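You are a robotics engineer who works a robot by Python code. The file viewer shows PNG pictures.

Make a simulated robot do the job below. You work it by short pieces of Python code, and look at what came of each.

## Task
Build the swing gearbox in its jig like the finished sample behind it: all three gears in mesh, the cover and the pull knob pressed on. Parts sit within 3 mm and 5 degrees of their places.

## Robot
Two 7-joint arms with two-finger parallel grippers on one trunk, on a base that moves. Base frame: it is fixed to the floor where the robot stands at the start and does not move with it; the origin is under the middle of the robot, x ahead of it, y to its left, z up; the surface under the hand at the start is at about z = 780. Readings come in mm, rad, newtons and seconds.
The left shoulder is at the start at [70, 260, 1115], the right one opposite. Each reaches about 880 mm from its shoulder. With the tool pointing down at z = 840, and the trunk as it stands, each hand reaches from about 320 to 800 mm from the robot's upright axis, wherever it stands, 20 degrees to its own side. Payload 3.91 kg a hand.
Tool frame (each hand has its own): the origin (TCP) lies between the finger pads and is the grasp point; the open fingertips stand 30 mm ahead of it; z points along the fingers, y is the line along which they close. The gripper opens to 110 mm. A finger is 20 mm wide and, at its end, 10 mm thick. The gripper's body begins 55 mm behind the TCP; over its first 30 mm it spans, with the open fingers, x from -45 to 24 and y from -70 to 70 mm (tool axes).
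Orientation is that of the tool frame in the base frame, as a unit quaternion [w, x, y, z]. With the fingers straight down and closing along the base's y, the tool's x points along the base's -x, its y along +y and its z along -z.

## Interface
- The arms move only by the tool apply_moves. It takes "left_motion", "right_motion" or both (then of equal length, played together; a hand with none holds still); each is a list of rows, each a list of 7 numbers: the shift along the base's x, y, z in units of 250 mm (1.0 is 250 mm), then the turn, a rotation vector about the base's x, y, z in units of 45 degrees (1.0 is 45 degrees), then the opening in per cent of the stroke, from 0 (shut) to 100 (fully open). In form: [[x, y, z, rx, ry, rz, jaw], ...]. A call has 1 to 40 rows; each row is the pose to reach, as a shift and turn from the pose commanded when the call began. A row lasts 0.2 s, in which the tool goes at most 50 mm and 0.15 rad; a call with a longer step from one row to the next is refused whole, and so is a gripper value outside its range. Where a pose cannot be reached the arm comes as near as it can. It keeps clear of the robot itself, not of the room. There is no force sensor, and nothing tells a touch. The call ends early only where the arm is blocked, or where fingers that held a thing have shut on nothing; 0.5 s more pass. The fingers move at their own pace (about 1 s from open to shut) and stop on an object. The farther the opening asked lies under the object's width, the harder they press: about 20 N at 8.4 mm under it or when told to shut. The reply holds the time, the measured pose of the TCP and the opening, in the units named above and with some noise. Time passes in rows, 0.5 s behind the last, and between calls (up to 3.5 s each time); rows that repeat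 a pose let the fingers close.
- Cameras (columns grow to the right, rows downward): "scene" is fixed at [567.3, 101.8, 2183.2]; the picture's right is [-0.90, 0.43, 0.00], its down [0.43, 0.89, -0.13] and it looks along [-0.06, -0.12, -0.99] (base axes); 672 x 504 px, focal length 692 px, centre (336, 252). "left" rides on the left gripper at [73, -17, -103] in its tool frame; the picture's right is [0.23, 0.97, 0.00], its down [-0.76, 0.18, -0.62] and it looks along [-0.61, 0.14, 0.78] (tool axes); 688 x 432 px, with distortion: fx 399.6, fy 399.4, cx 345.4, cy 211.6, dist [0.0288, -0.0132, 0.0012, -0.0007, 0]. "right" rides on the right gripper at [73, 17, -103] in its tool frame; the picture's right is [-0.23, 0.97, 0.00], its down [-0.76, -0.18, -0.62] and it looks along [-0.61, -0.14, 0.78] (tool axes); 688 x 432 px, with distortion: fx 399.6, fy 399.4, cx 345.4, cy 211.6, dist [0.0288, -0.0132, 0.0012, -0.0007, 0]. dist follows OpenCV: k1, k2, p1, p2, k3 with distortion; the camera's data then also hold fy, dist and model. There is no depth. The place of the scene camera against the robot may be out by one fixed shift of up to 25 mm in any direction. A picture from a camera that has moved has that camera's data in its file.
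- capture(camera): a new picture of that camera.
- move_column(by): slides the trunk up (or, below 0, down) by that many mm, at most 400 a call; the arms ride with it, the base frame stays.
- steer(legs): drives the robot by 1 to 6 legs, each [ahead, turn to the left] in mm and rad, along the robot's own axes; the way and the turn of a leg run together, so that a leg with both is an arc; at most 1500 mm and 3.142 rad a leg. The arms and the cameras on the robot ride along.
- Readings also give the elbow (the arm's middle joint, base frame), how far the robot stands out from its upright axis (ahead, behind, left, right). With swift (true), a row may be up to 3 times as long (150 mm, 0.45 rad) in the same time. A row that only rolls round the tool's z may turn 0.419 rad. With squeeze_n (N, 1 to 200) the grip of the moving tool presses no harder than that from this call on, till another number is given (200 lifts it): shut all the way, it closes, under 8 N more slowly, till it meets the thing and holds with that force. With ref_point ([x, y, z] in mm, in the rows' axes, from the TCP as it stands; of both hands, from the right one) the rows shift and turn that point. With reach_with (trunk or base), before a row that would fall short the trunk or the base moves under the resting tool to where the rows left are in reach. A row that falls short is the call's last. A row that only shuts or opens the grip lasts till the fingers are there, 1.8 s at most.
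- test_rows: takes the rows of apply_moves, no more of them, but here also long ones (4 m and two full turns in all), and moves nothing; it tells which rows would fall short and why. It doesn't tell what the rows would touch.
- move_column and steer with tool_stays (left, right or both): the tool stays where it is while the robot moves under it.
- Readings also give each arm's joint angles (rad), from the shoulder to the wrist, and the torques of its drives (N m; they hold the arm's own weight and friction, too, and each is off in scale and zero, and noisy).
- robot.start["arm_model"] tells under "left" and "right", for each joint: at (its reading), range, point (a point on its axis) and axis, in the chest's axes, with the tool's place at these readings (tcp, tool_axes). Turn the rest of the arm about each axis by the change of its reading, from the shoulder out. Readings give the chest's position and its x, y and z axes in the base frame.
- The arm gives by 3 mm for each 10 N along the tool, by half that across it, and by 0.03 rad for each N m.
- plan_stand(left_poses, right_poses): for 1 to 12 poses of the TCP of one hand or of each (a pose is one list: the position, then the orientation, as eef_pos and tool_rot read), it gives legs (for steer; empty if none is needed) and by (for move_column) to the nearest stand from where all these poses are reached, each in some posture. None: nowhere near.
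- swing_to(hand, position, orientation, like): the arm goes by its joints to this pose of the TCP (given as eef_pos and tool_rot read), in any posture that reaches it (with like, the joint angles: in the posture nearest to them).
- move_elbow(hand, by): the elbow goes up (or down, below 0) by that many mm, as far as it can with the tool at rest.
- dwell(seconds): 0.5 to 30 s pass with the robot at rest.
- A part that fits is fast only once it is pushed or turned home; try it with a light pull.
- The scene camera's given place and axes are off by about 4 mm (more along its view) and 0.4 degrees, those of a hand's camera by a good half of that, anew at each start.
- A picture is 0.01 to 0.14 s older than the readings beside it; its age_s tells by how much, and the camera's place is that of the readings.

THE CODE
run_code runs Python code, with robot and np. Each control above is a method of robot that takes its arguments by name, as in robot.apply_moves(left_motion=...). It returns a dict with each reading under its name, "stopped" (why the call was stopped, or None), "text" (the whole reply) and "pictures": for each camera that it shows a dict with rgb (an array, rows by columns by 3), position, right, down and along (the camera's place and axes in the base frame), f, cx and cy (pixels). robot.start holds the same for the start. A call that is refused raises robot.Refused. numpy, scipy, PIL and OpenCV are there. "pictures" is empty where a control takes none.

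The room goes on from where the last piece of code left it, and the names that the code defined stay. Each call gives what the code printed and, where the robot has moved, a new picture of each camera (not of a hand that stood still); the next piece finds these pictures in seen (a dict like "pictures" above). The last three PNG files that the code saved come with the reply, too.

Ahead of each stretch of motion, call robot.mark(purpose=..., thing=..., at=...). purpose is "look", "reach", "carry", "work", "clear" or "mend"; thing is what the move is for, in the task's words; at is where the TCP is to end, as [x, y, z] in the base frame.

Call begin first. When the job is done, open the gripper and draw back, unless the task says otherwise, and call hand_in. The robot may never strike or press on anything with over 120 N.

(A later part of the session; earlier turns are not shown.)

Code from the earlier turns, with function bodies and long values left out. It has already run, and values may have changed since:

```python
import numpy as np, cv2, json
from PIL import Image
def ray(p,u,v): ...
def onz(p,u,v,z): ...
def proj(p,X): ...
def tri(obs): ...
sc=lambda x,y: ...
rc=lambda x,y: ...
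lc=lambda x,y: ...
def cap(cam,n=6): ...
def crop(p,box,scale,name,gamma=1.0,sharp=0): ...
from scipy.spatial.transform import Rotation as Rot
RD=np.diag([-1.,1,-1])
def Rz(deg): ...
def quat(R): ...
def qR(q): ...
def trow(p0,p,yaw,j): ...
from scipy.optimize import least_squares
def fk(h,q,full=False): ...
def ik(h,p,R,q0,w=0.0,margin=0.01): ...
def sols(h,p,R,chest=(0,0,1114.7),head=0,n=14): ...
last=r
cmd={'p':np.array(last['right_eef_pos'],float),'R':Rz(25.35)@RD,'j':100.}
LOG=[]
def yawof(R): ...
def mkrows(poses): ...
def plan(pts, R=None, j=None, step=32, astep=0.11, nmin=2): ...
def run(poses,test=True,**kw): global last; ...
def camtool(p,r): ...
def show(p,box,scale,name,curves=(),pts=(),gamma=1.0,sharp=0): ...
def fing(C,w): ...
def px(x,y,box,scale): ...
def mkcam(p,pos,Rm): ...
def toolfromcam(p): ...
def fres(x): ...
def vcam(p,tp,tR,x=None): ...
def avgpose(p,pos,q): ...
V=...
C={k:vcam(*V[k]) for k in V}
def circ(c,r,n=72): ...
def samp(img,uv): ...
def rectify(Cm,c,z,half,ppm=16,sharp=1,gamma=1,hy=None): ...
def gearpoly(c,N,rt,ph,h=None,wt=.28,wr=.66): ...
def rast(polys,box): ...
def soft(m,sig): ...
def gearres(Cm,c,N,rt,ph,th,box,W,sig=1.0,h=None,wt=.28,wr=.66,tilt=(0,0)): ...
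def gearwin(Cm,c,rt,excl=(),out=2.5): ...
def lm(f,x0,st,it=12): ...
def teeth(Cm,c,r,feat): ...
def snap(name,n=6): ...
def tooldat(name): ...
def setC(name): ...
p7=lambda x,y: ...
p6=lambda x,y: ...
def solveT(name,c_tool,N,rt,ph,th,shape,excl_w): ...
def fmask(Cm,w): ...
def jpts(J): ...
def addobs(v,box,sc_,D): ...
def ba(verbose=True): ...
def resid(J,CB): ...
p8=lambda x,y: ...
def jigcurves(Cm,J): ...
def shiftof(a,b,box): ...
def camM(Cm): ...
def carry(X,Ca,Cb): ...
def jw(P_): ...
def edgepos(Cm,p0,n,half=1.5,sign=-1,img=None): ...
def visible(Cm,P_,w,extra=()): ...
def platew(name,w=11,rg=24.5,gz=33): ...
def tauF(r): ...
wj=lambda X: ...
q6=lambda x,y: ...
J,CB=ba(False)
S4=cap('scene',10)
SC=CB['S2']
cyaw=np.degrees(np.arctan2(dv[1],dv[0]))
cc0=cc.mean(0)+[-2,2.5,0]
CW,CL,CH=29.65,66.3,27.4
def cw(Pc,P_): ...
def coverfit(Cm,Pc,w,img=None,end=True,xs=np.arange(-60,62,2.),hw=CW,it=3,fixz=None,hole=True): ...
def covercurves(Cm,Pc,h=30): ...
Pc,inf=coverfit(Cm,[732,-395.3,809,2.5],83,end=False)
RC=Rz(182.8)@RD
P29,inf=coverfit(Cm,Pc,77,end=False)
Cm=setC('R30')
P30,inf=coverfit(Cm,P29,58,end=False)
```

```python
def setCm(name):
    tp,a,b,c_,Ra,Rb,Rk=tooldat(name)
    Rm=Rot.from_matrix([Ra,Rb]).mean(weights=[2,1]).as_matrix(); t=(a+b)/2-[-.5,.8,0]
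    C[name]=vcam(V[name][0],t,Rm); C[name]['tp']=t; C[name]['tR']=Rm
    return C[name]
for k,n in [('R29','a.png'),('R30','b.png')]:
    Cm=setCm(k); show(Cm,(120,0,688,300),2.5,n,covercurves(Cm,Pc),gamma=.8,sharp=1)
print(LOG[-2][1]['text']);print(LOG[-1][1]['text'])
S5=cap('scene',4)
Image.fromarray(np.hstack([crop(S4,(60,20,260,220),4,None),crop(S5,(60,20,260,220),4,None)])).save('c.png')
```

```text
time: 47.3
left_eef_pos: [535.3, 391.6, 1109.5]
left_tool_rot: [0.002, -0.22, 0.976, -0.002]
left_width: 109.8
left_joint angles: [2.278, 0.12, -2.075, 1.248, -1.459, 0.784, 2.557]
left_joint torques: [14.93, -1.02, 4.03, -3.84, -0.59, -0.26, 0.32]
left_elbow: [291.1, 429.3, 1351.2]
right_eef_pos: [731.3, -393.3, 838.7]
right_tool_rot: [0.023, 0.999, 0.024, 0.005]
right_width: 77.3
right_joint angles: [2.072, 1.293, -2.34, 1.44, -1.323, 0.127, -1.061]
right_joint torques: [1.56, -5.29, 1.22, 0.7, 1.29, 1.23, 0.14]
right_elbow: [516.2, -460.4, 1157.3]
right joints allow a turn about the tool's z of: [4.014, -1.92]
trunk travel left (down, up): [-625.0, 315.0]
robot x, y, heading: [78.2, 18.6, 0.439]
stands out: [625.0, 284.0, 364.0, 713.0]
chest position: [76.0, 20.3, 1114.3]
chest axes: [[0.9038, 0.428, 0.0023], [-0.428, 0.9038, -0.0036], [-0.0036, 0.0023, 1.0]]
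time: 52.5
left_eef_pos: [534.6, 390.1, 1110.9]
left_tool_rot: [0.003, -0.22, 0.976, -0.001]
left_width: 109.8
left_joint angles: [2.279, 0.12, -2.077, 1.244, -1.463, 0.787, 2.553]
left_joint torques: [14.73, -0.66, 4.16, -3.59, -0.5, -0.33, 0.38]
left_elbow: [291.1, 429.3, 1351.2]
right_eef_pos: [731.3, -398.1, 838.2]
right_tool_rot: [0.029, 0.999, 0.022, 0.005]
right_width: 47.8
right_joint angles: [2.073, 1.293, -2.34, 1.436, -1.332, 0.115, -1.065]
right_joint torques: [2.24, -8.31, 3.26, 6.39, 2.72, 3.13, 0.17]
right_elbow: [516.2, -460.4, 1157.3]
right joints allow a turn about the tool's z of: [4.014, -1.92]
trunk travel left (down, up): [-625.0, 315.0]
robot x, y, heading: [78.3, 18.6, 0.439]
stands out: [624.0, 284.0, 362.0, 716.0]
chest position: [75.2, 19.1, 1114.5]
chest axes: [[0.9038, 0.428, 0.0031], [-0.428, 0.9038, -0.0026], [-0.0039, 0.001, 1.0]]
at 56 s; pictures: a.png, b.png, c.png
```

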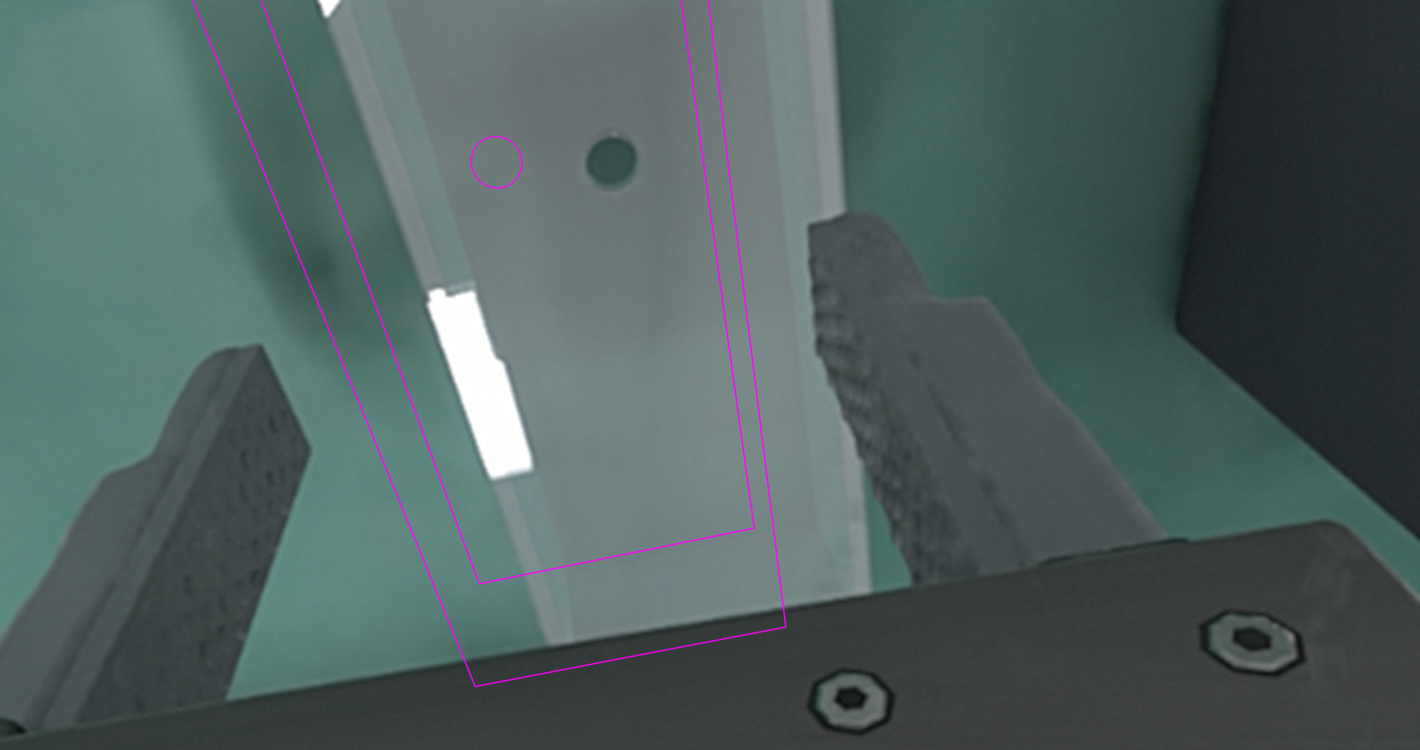

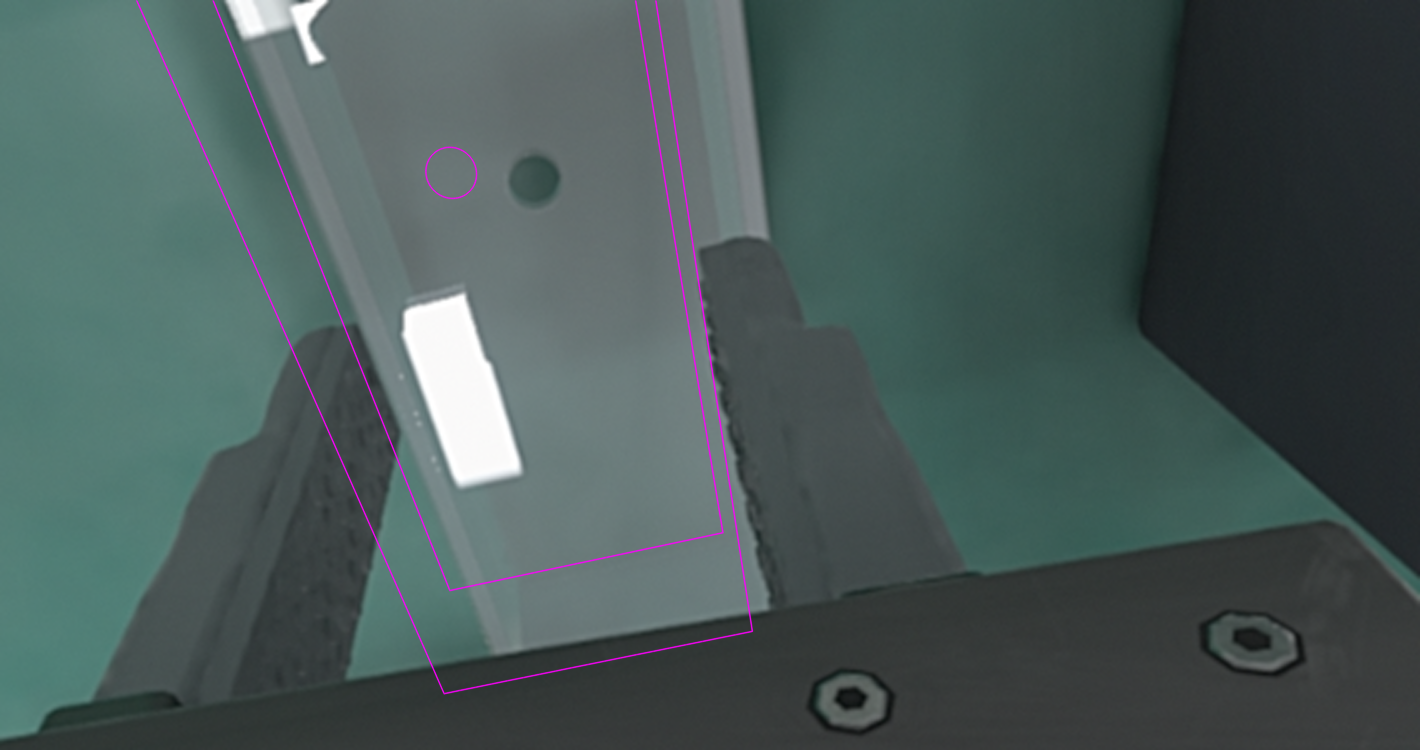

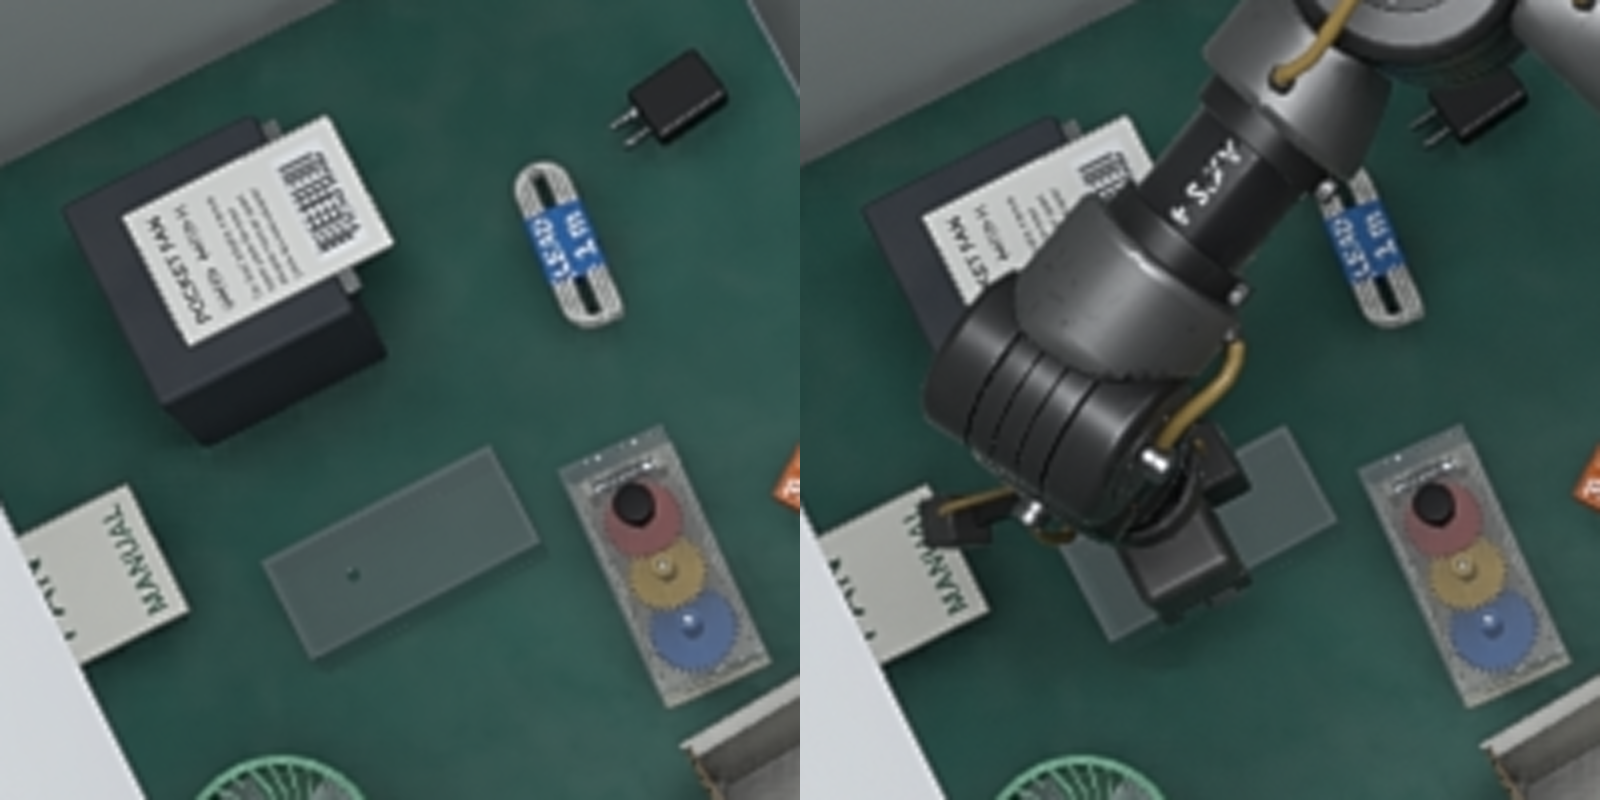

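```python
robot.mark(purpose="mend",thing="cover",at=[730,-403,856])
run([((732.2,y,z),RC,j) for y,z,j in [(-396,827,45),(-397,833,45),(-398,839,45),(-399,845,46)]]+[((731,-401,851),RC,65),((730,-403,856),RC,88)],test=False)
snap('R31',5);Cm=setC('R31');print(last['right_width'])
crop(Cm,(170,0,520,260),4,'b.png',gamma=.8,sharp=1);
```

```text
t 57.5 stopped None cmd [ 730. -403.  856.] meas-cmd [-0.2 -0.1  0.8] rot err deg [ 0.12 -0.23 -0.16] w 96.8
  q [2.136, 1.335, -2.311, 1.424, -1.401, 0.152, -1.121] tau [11.09, -13.19, 8.28, -0.67, 0.12, 0.05, -0.02] elbow [503.9, -470.0, 1157.2] chest [79.9, 17.6, 1114.6]
R31 cam reading-cmd [0.11 1.35 0.7 ] [ 0.14 -0.1  -0.29]
96.8
at 58 s; pictures: scene, right, left, b.png
```

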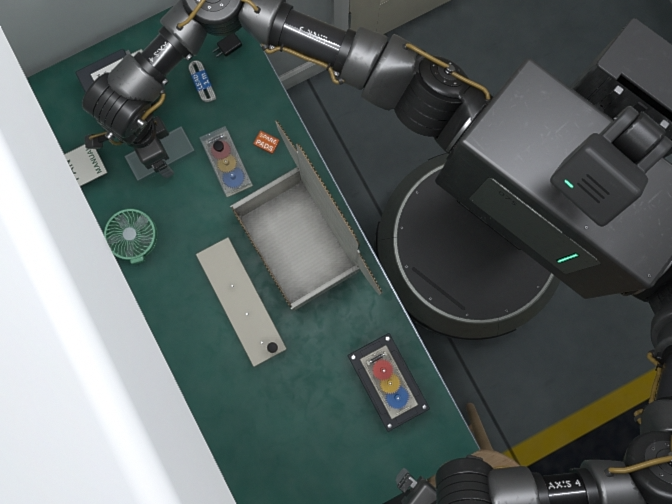

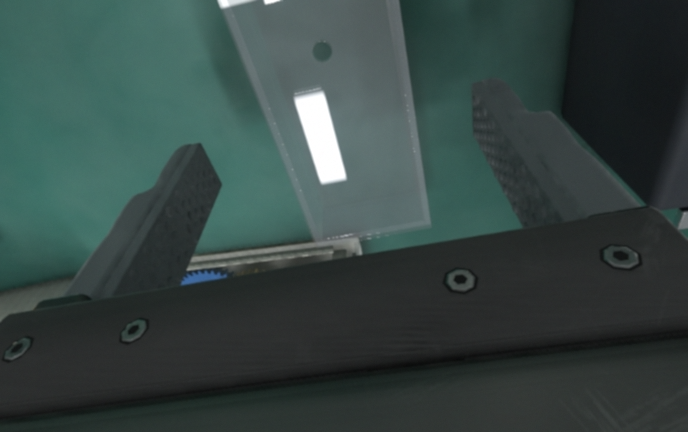

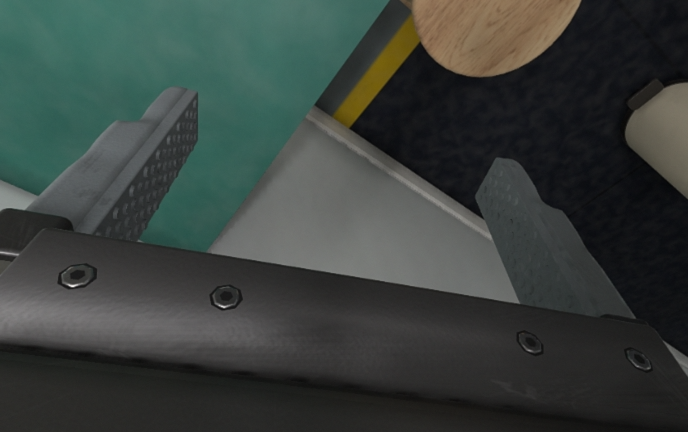

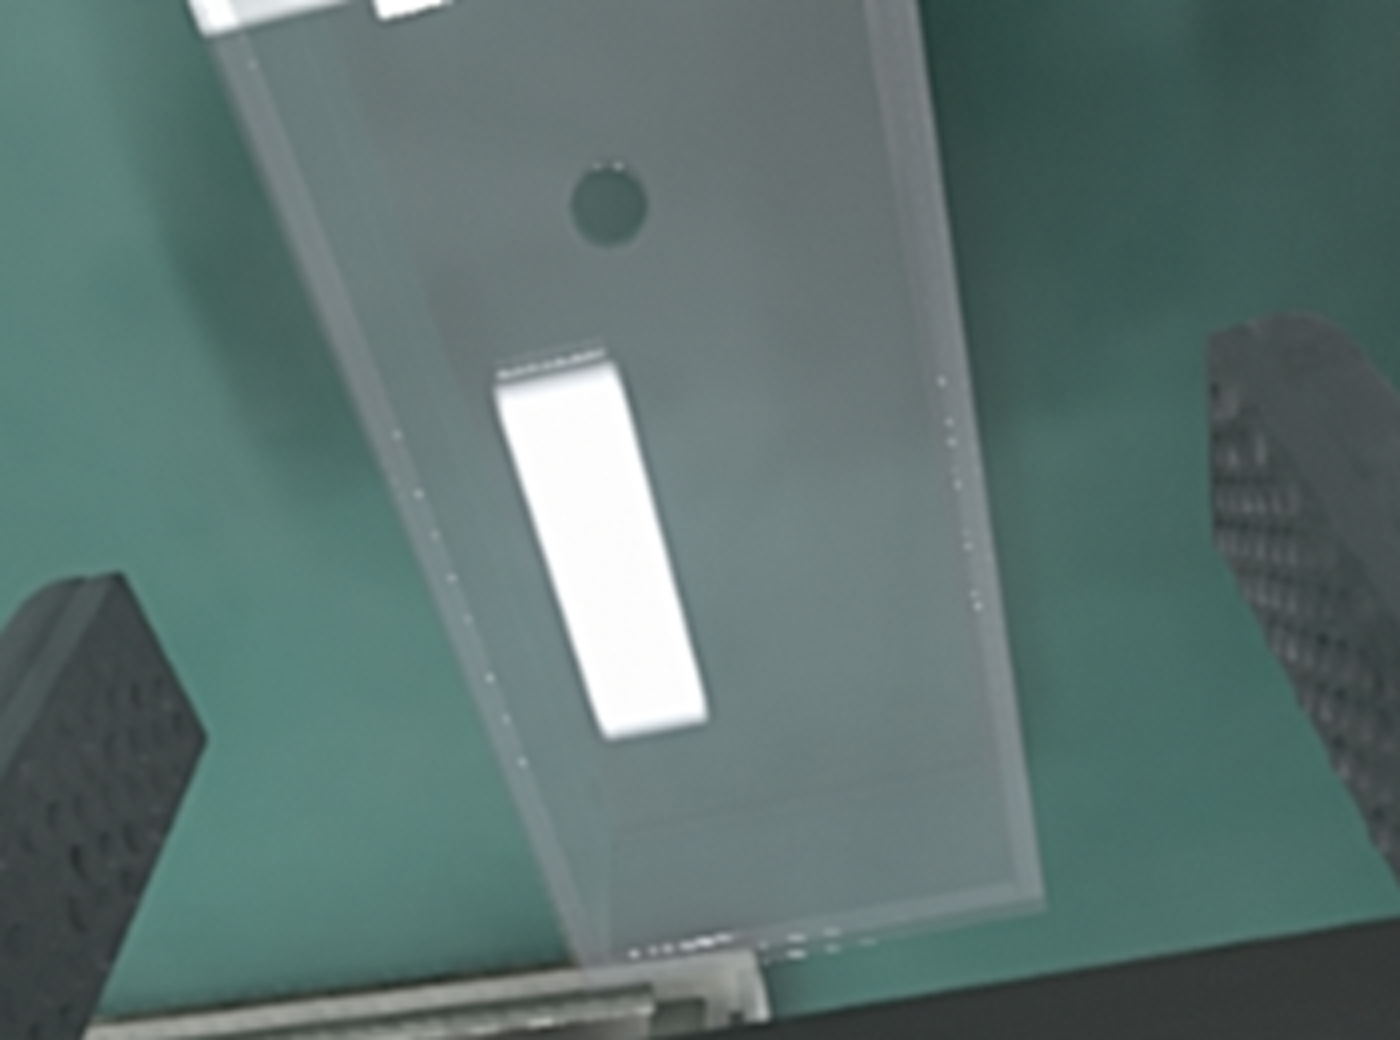

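```python
h_=onz(Cm,*px(609,206,(170,0),4),808.8)
Pc,inf=coverfit(Cm,[*(h_-Rz(2.7)@[CH,0,0]),2.7],97,end=False);print(Pc,inf,yawof(Cm['tR']))
assert inf['rms']<.2
dy=(Pc[3]+180-yawof(Cm['tR'])+180)%360-180
RC=Rz(dy)@cmd['R']
robot.mark(purpose="reach",thing="cover",at=[Pc[0],Pc[1],823])
run([((Pc[0],Pc[1],z),RC,88) for z in (853,848,842,836,830,825.5,823)])
err=np.array(last['right_eef_pos'])-cmd['p']; assert np.abs(err).max()<3,err
snap('R32',3);Cm=setC('R32')
P32,inf=coverfit(Cm,Pc,97,end=False);print(P32,inf,yawof(Cm['tR']))
assert inf['rms']<.25 and np.abs(P32[:2]-cmd['p'][:2]).max()<2
run([(cmd['p'],cmd['R'],0)],test=False)
snap('R33',6);Cm=setC('R33')
P33,inf=coverfit(Cm,P32,58,end=False);print(P33,inf,yawof(Cm['tR']))
show(Cm,(180,0,500,280),4,'a.png',covercurves(Cm,P33),gamma=.8,sharp=1);
```

```text
[ 728.81 -404.33  808.25    3.31] {'rh': np.float64(3.34), 'hx': np.float64(27.4), 'hy': np.float64(0.15), 'rms': 0.124, 'n': 129} -177.4512113860937
t 59.3 stopped None cmd [ 728.81 -404.33  823.  ] meas-cmd [-0.71 -0.17  0.2 ] rot err deg [ 0.   -0.11 -0.01] w 96.8
  q [2.042, 1.335, -2.318, 1.421, -1.3, 0.148, -1.122] tau [10.32, -11.15, 7.47, -0.97, 0.17, 0.02, 0.07] elbow [508.9, -469.8, 1145.3] chest [79.9, 17.5, 1114.6]
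R32 cam reading-cmd [-0.72  0.29  0.1 ] [ 0.06 -0.09 -0.18]
[ 728.81 -404.2   809.32    3.6 ] {'rh': np.float64(3.34), 'hx': np.float64(27.4), 'hy': np.float64(0.01), 'rms': 0.134, 'n': 113} -176.55951814238
t 60.5 stopped None cmd [ 728.81 -404.33  823.  ] meas-cmd [-0.71 -0.17  0.  ] rot err deg [ 0.12 -0.11 -0.01] w 58.8
  q [2.04, 1.337, -2.316, 1.421, -1.3, 0.148, -1.122] tau [10.66, -10.95, 8.3, -1.44, 0.17, 0.22, 0.11] elbow [508.9, -469.8, 1145.3] chest [80.0, 17.6, 1114.6]
R33 cam reading-cmd [-0.76  0.16 -0.17] [ 0.09 -0.07 -0.18]
[ 728.63 -404.45  809.75    3.59] {'rh': np.float64(3.36), 'hx': np.float64(27.4), 'hy': np.float64(0.16), 'rms': 0.085, 'n': 64} -176.56396517876465
at 61 s; pictures: scene, right, a.png
```

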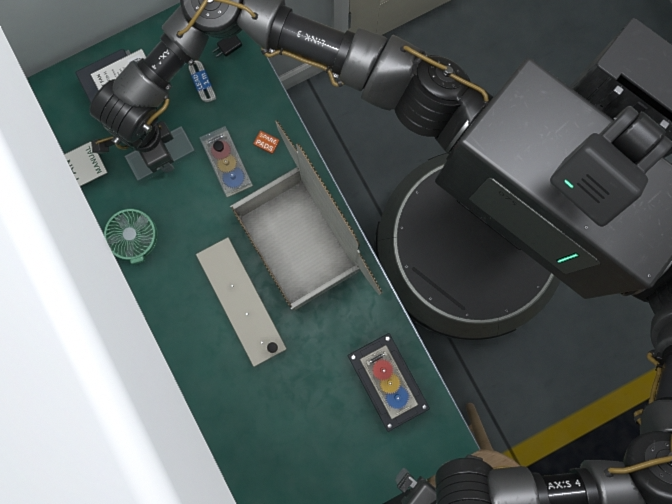

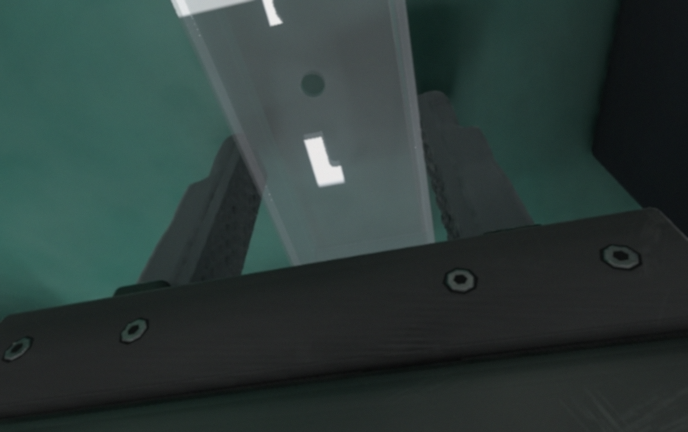

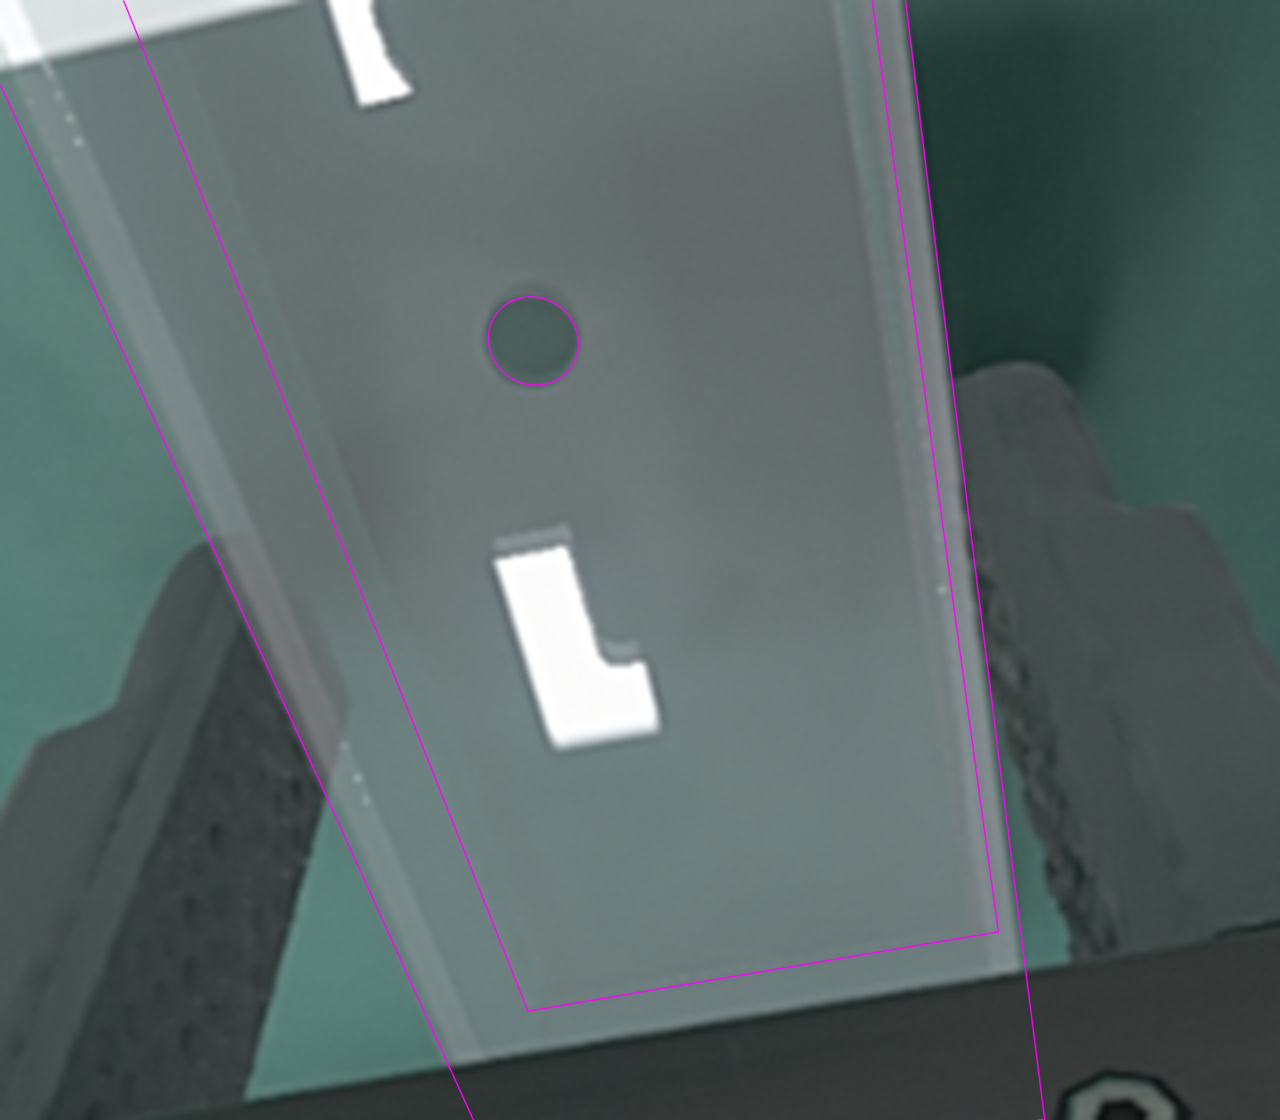

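```python
dy=(J[3]-90)-P33[3]; RJ=Rz(dy)@RC
tg=jpts(J)['rt']+Rz(J[3])@[0,CH,0]-Rz(dy)@(P33[:3]-cmd['p']);print(tg,dy)
robot.mark(purpose="carry",thing="cover",at=[tg[0],tg[1],900])
p0=cmd['p'].copy(); sv=dict(cmd)
first=[(p0+[0,0,4],RC,0),(p0+[0,0,13],RC,0),(p0+[0,3,25],RC,0),(p0+[0,12,37],RC,0)]
cmd['p']=first[-1][0]
rest=plan([(729,-340,887),(728,-270,905),(705,-50,916),(615,165,916),(535,tg[1]-1,913),(tg[0],tg[1],906)],R=RJ,step=40)
cmd.update(sv)
run(first+rest)
snap('R34');Cm=setC('R34')
def coverpose(Cb,Ca=None,Pa=None):
    Ca=C['R33'] if Ca is None else Ca; Pa=P33 if Pa is None else Pa
    return lambda L:np.array([carry(q,Ca,Cb) for q in np.atleast_2d(cw(Pa,L))])
f_=coverpose(Cm);print(f_([(CH,0,0),(CL,CW,-30),(CL,-CW,-30),(-CL,CW,-30),(-CL,-CW,-30)]),[jpts(J)[k] for k in ['rt','c+-','c--','c++','c-+']])
show(Cm,(160,0,500,280),4,'a.png',covercurves(C['R33'],P33,0)+jigcurves(Cm,J),gamma=.8,sharp=1);
```

```text
[509.53 219.21 864.22] -91.30782786984311
t 65.8 stopped None cmd [509.53 219.21 906.  ] meas-cmd [-0.53 -0.31 -1.2 ] rot err deg [ 0.16  0.17 -0.31] w 58.8
  q [1.939, -0.009, -1.899, 1.714, -1.187, 0.319, 2.129] tau [16.85, 2.45, 8.0, -2.71, 0.13, 0.16, -0.04] elbow [562.1, -5.9, 1243.3] chest [79.8, 17.4, 1114.7]
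R34 cam reading-cmd [-0.46  1.41 -0.57] [ 0.2   0.12 -0.2 ]
[[510.39 192.07 892.61]
 [541.36 154.46 862.31]
 [482.11 152.22 862.54]
 [536.35 286.97 862.96]
 [477.09 284.72 863.19]] [array([510.49, 192.01, 850.97]), array([541.61, 154.33, 807.36]), array([482.47, 151.98, 807.36]), array([536.34, 286.79, 807.36]), array([477.2 , 284.44, 807.36])]
at 66 s; pictures: scene, right, a.png
```

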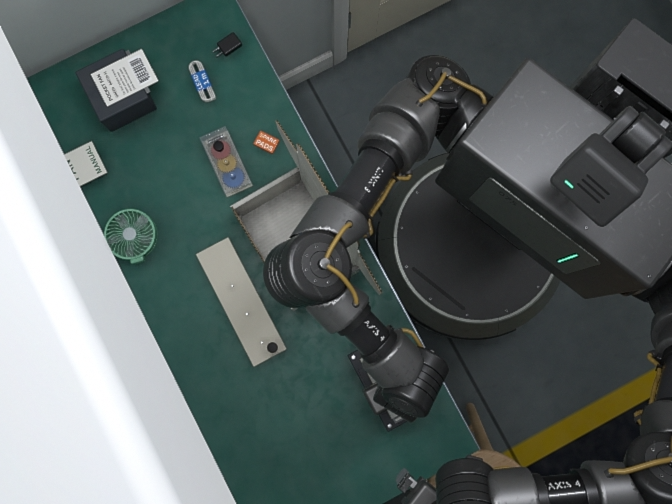

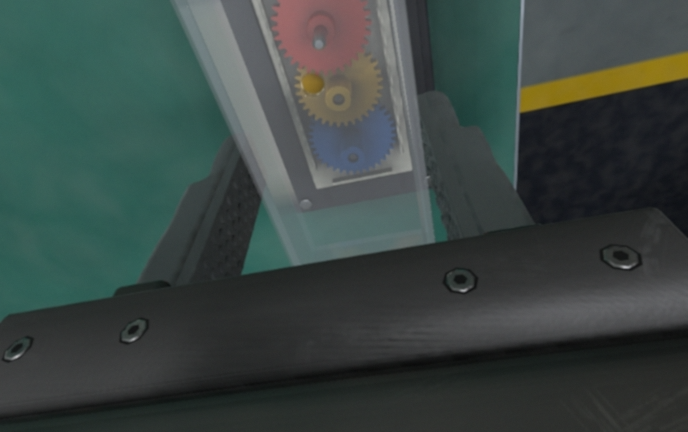

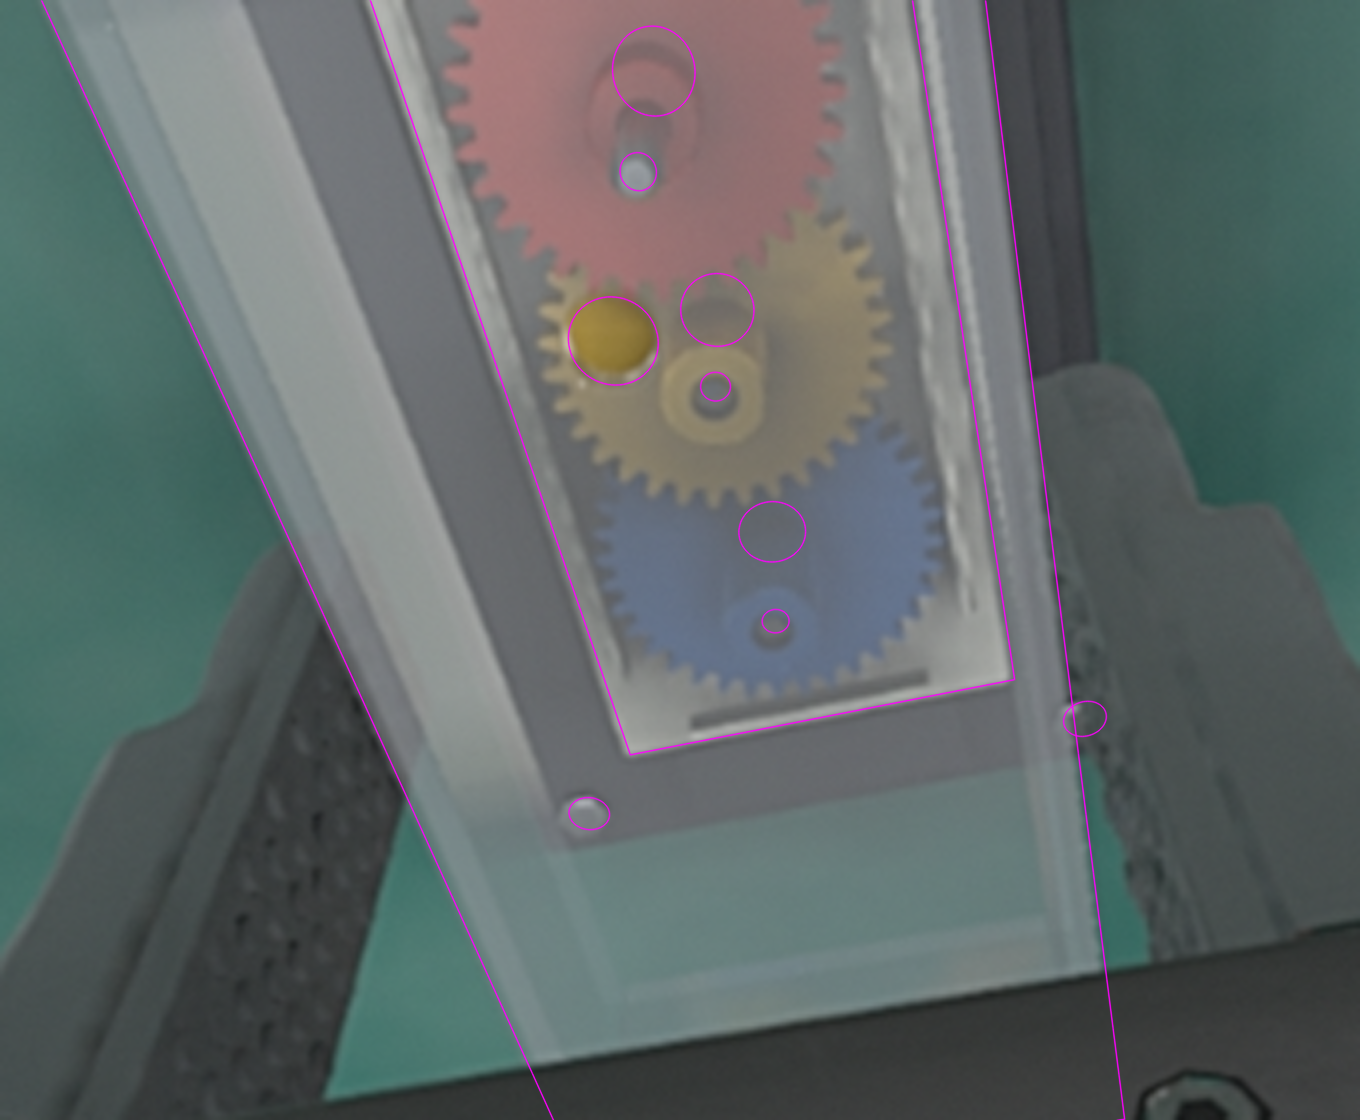

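```python
robot.mark(purpose="carry",thing="cover",at=[509.7,219.3,851])
RJ2=Rot.from_rotvec(np.radians([-.2,-.12,.05])).as_matrix()@RJ
run([((509.7,219.3,z),RJ2,0) for z in (903,897,889,881,874,869,865.5,863)])
snap('R35');Cm=setC('R35')
d=tooldat('R35');print(d[1]-d[0],d[2]-d[0],d[3]-d[0])
f_=coverpose(Cm);print(f_([(CH,0,0),(CL,CW,-30),(CL,-CW,-30),(-CL,CW,-30),(-CL,-CW,-30)]))
show(Cm,(160,0,500,280),4,'a.png',covercurves(C['R33'],P33,0)+jigcurves(Cm,J),gamma=.8,sharp=1);
crop(Cm,(270,40,360,130),10,'b.png',sharp=1);
```

```text
t 67.8 stopped None cmd [509.7 219.3 863. ] meas-cmd [ 0.8 -0.7 -1. ] rot err deg [ 0.04 -0.05 -0.2 ] w 58.8
  q [1.857, -0.024, -1.941, 1.696, -1.166, 0.236, 2.121] tau [17.82, 1.5, 8.43, -2.42, 0.15, 0.07, -0.01] elbow [568.6, 3.2, 1212.7] chest [79.6, 17.1, 1114.7]
R35 cam reading-cmd [-0.22  1.48  0.03] [ 0.04 -0.02 -0.21]
[-0.22  1.48  0.03] [ 0.8 -0.7 -1. ] [-0.48 -0.93 -0.04]
[[510.66 192.09 849.78]
 [541.84 154.34 819.86]
 [482.59 152.01 819.81]
 [536.64 286.84 819.68]
 [477.39 284.51 819.64]]
at 68 s; pictures: scene, right, a.png, b.png
```

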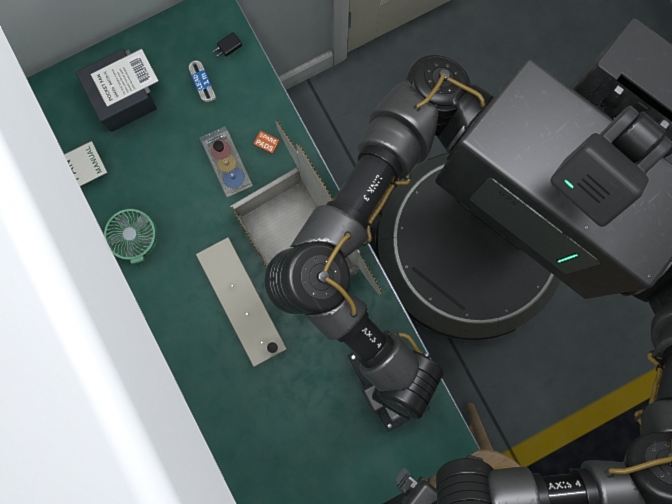

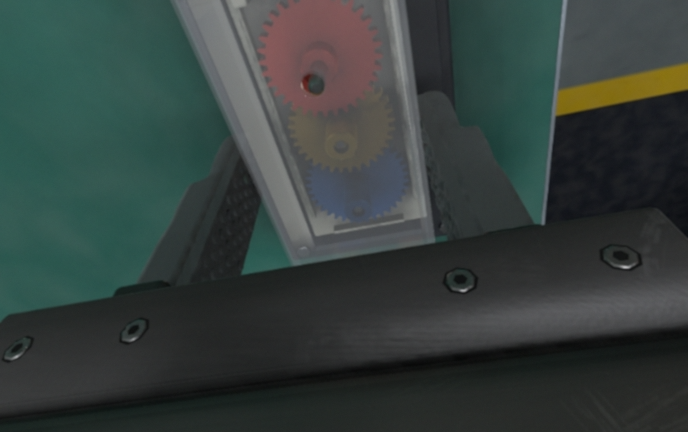

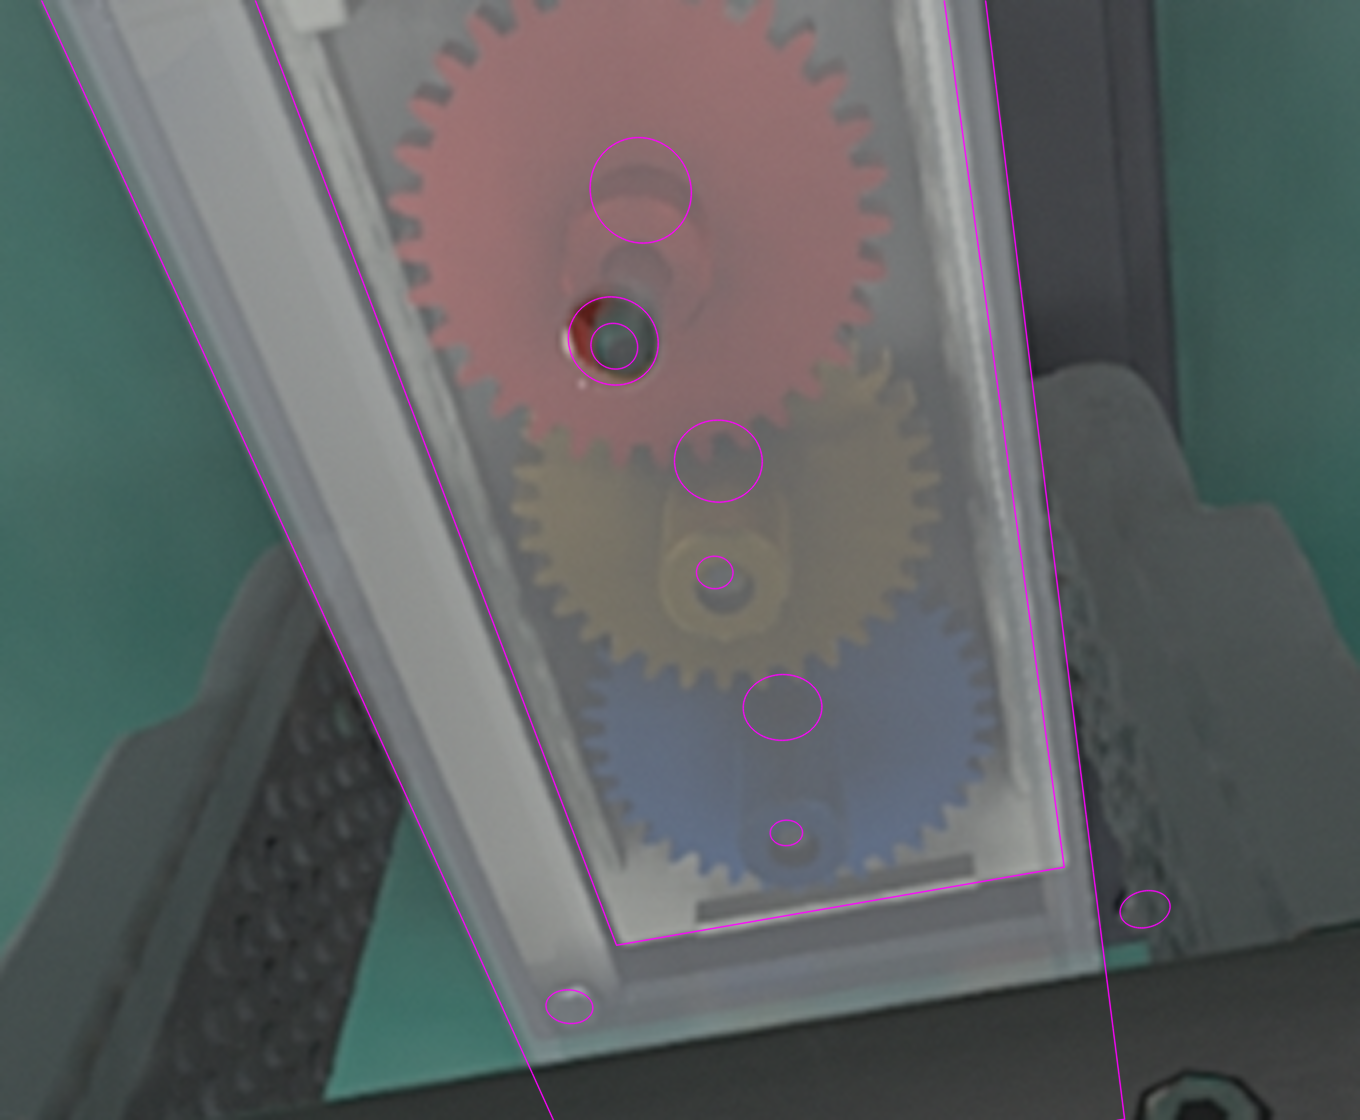

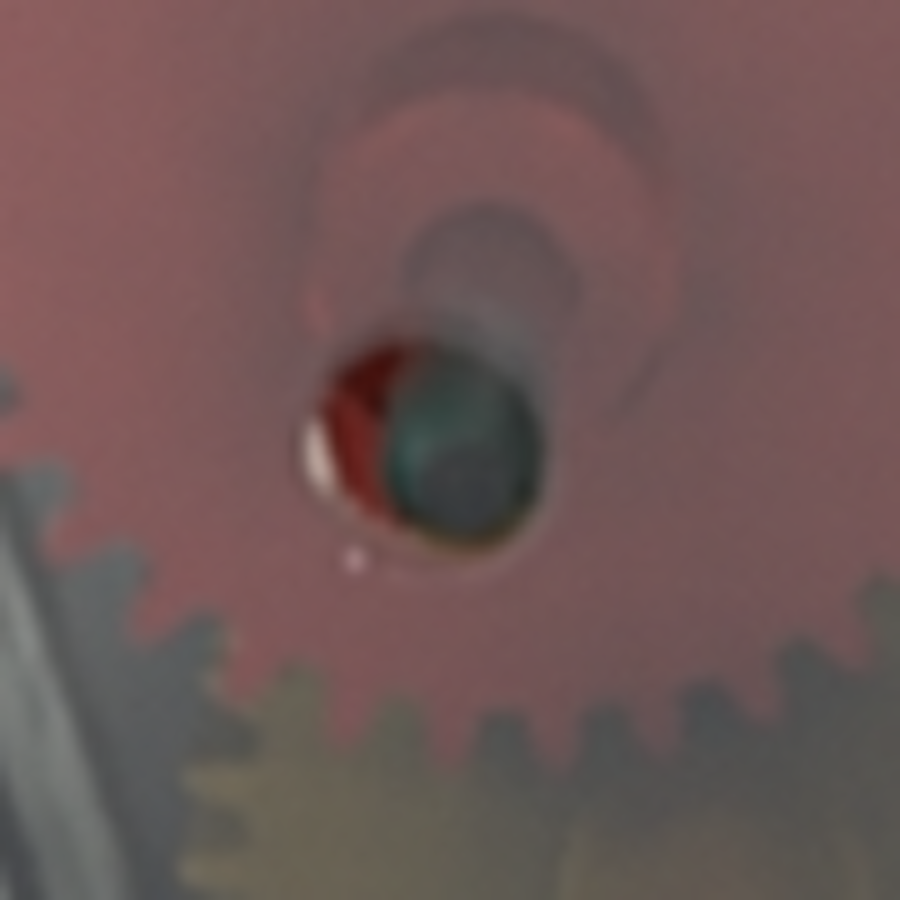

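```python
pt=onz(Cm,*px(467,489,(270,40),10),851); need=pt-f_([(CH,0,0)])[0]; print(pt,need)
print('far corner',onz(Cm,*px(622,947,(160,0),4),J[2])-jpts(J)['c++'],'blue pin',onz(Cm,*px(793,846,(160,0),4),834)-jpts(J)['bt'],'yel',onz(Cm,*px(724,589,(160,0),4),834)-jpts(J)['yt'])
xy=cmd['p'][:2]+np.array([-0.7,0.55])
run([((xy[0],xy[1],z),RJ2,0) for z in (862,860,857.5,855,852.5,850.5,849)])
snap('R36');Cm=setC('R36')
d=tooldat('R36');print(d[1]-d[0],d[2]-d[0],d[3]-d[0])
Cm=setCm('R36')
show(Cm,(160,0,500,280),4,'a.png',covercurves(C['R33'],P33,0)+jigcurves(Cm,J),gamma=.8,sharp=1);
crop(Cm,(270,40,360,130),10,'b.png',sharp=1);
```

```text
[509.74 192.85 851.  ] [-0.92  0.76  1.22]
far corner [-0.69  0.54  0.  ] blue pin [-0.6   0.71  1.56] yel [-0.73  1.07  1.56]
t 69.4 stopped None cmd [509.   219.85 849.  ] meas-cmd [-1.2   0.35  2.3 ] rot err deg [ 0.12 -0.12 -0.2 ] w 58.8
  q [1.834, -0.033, -1.951, 1.686, -1.161, 0.216, 2.117] tau [15.31, 0.79, 7.32, -1.4, 0.34, -0.14, 0.12] elbow [569.0, 7.6, 1199.8] chest [79.3, 17.6, 1115.1]
R36 cam reading-cmd [-0.79  2.9   3.07] [ 0.12 -0.18 -0.1 ]
[-0.79  2.9   3.07] [-1.2   0.35  2.3 ] [-1.26  0.36  2.96]
at 69 s; pictures: scene, right, a.png, b.png
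```

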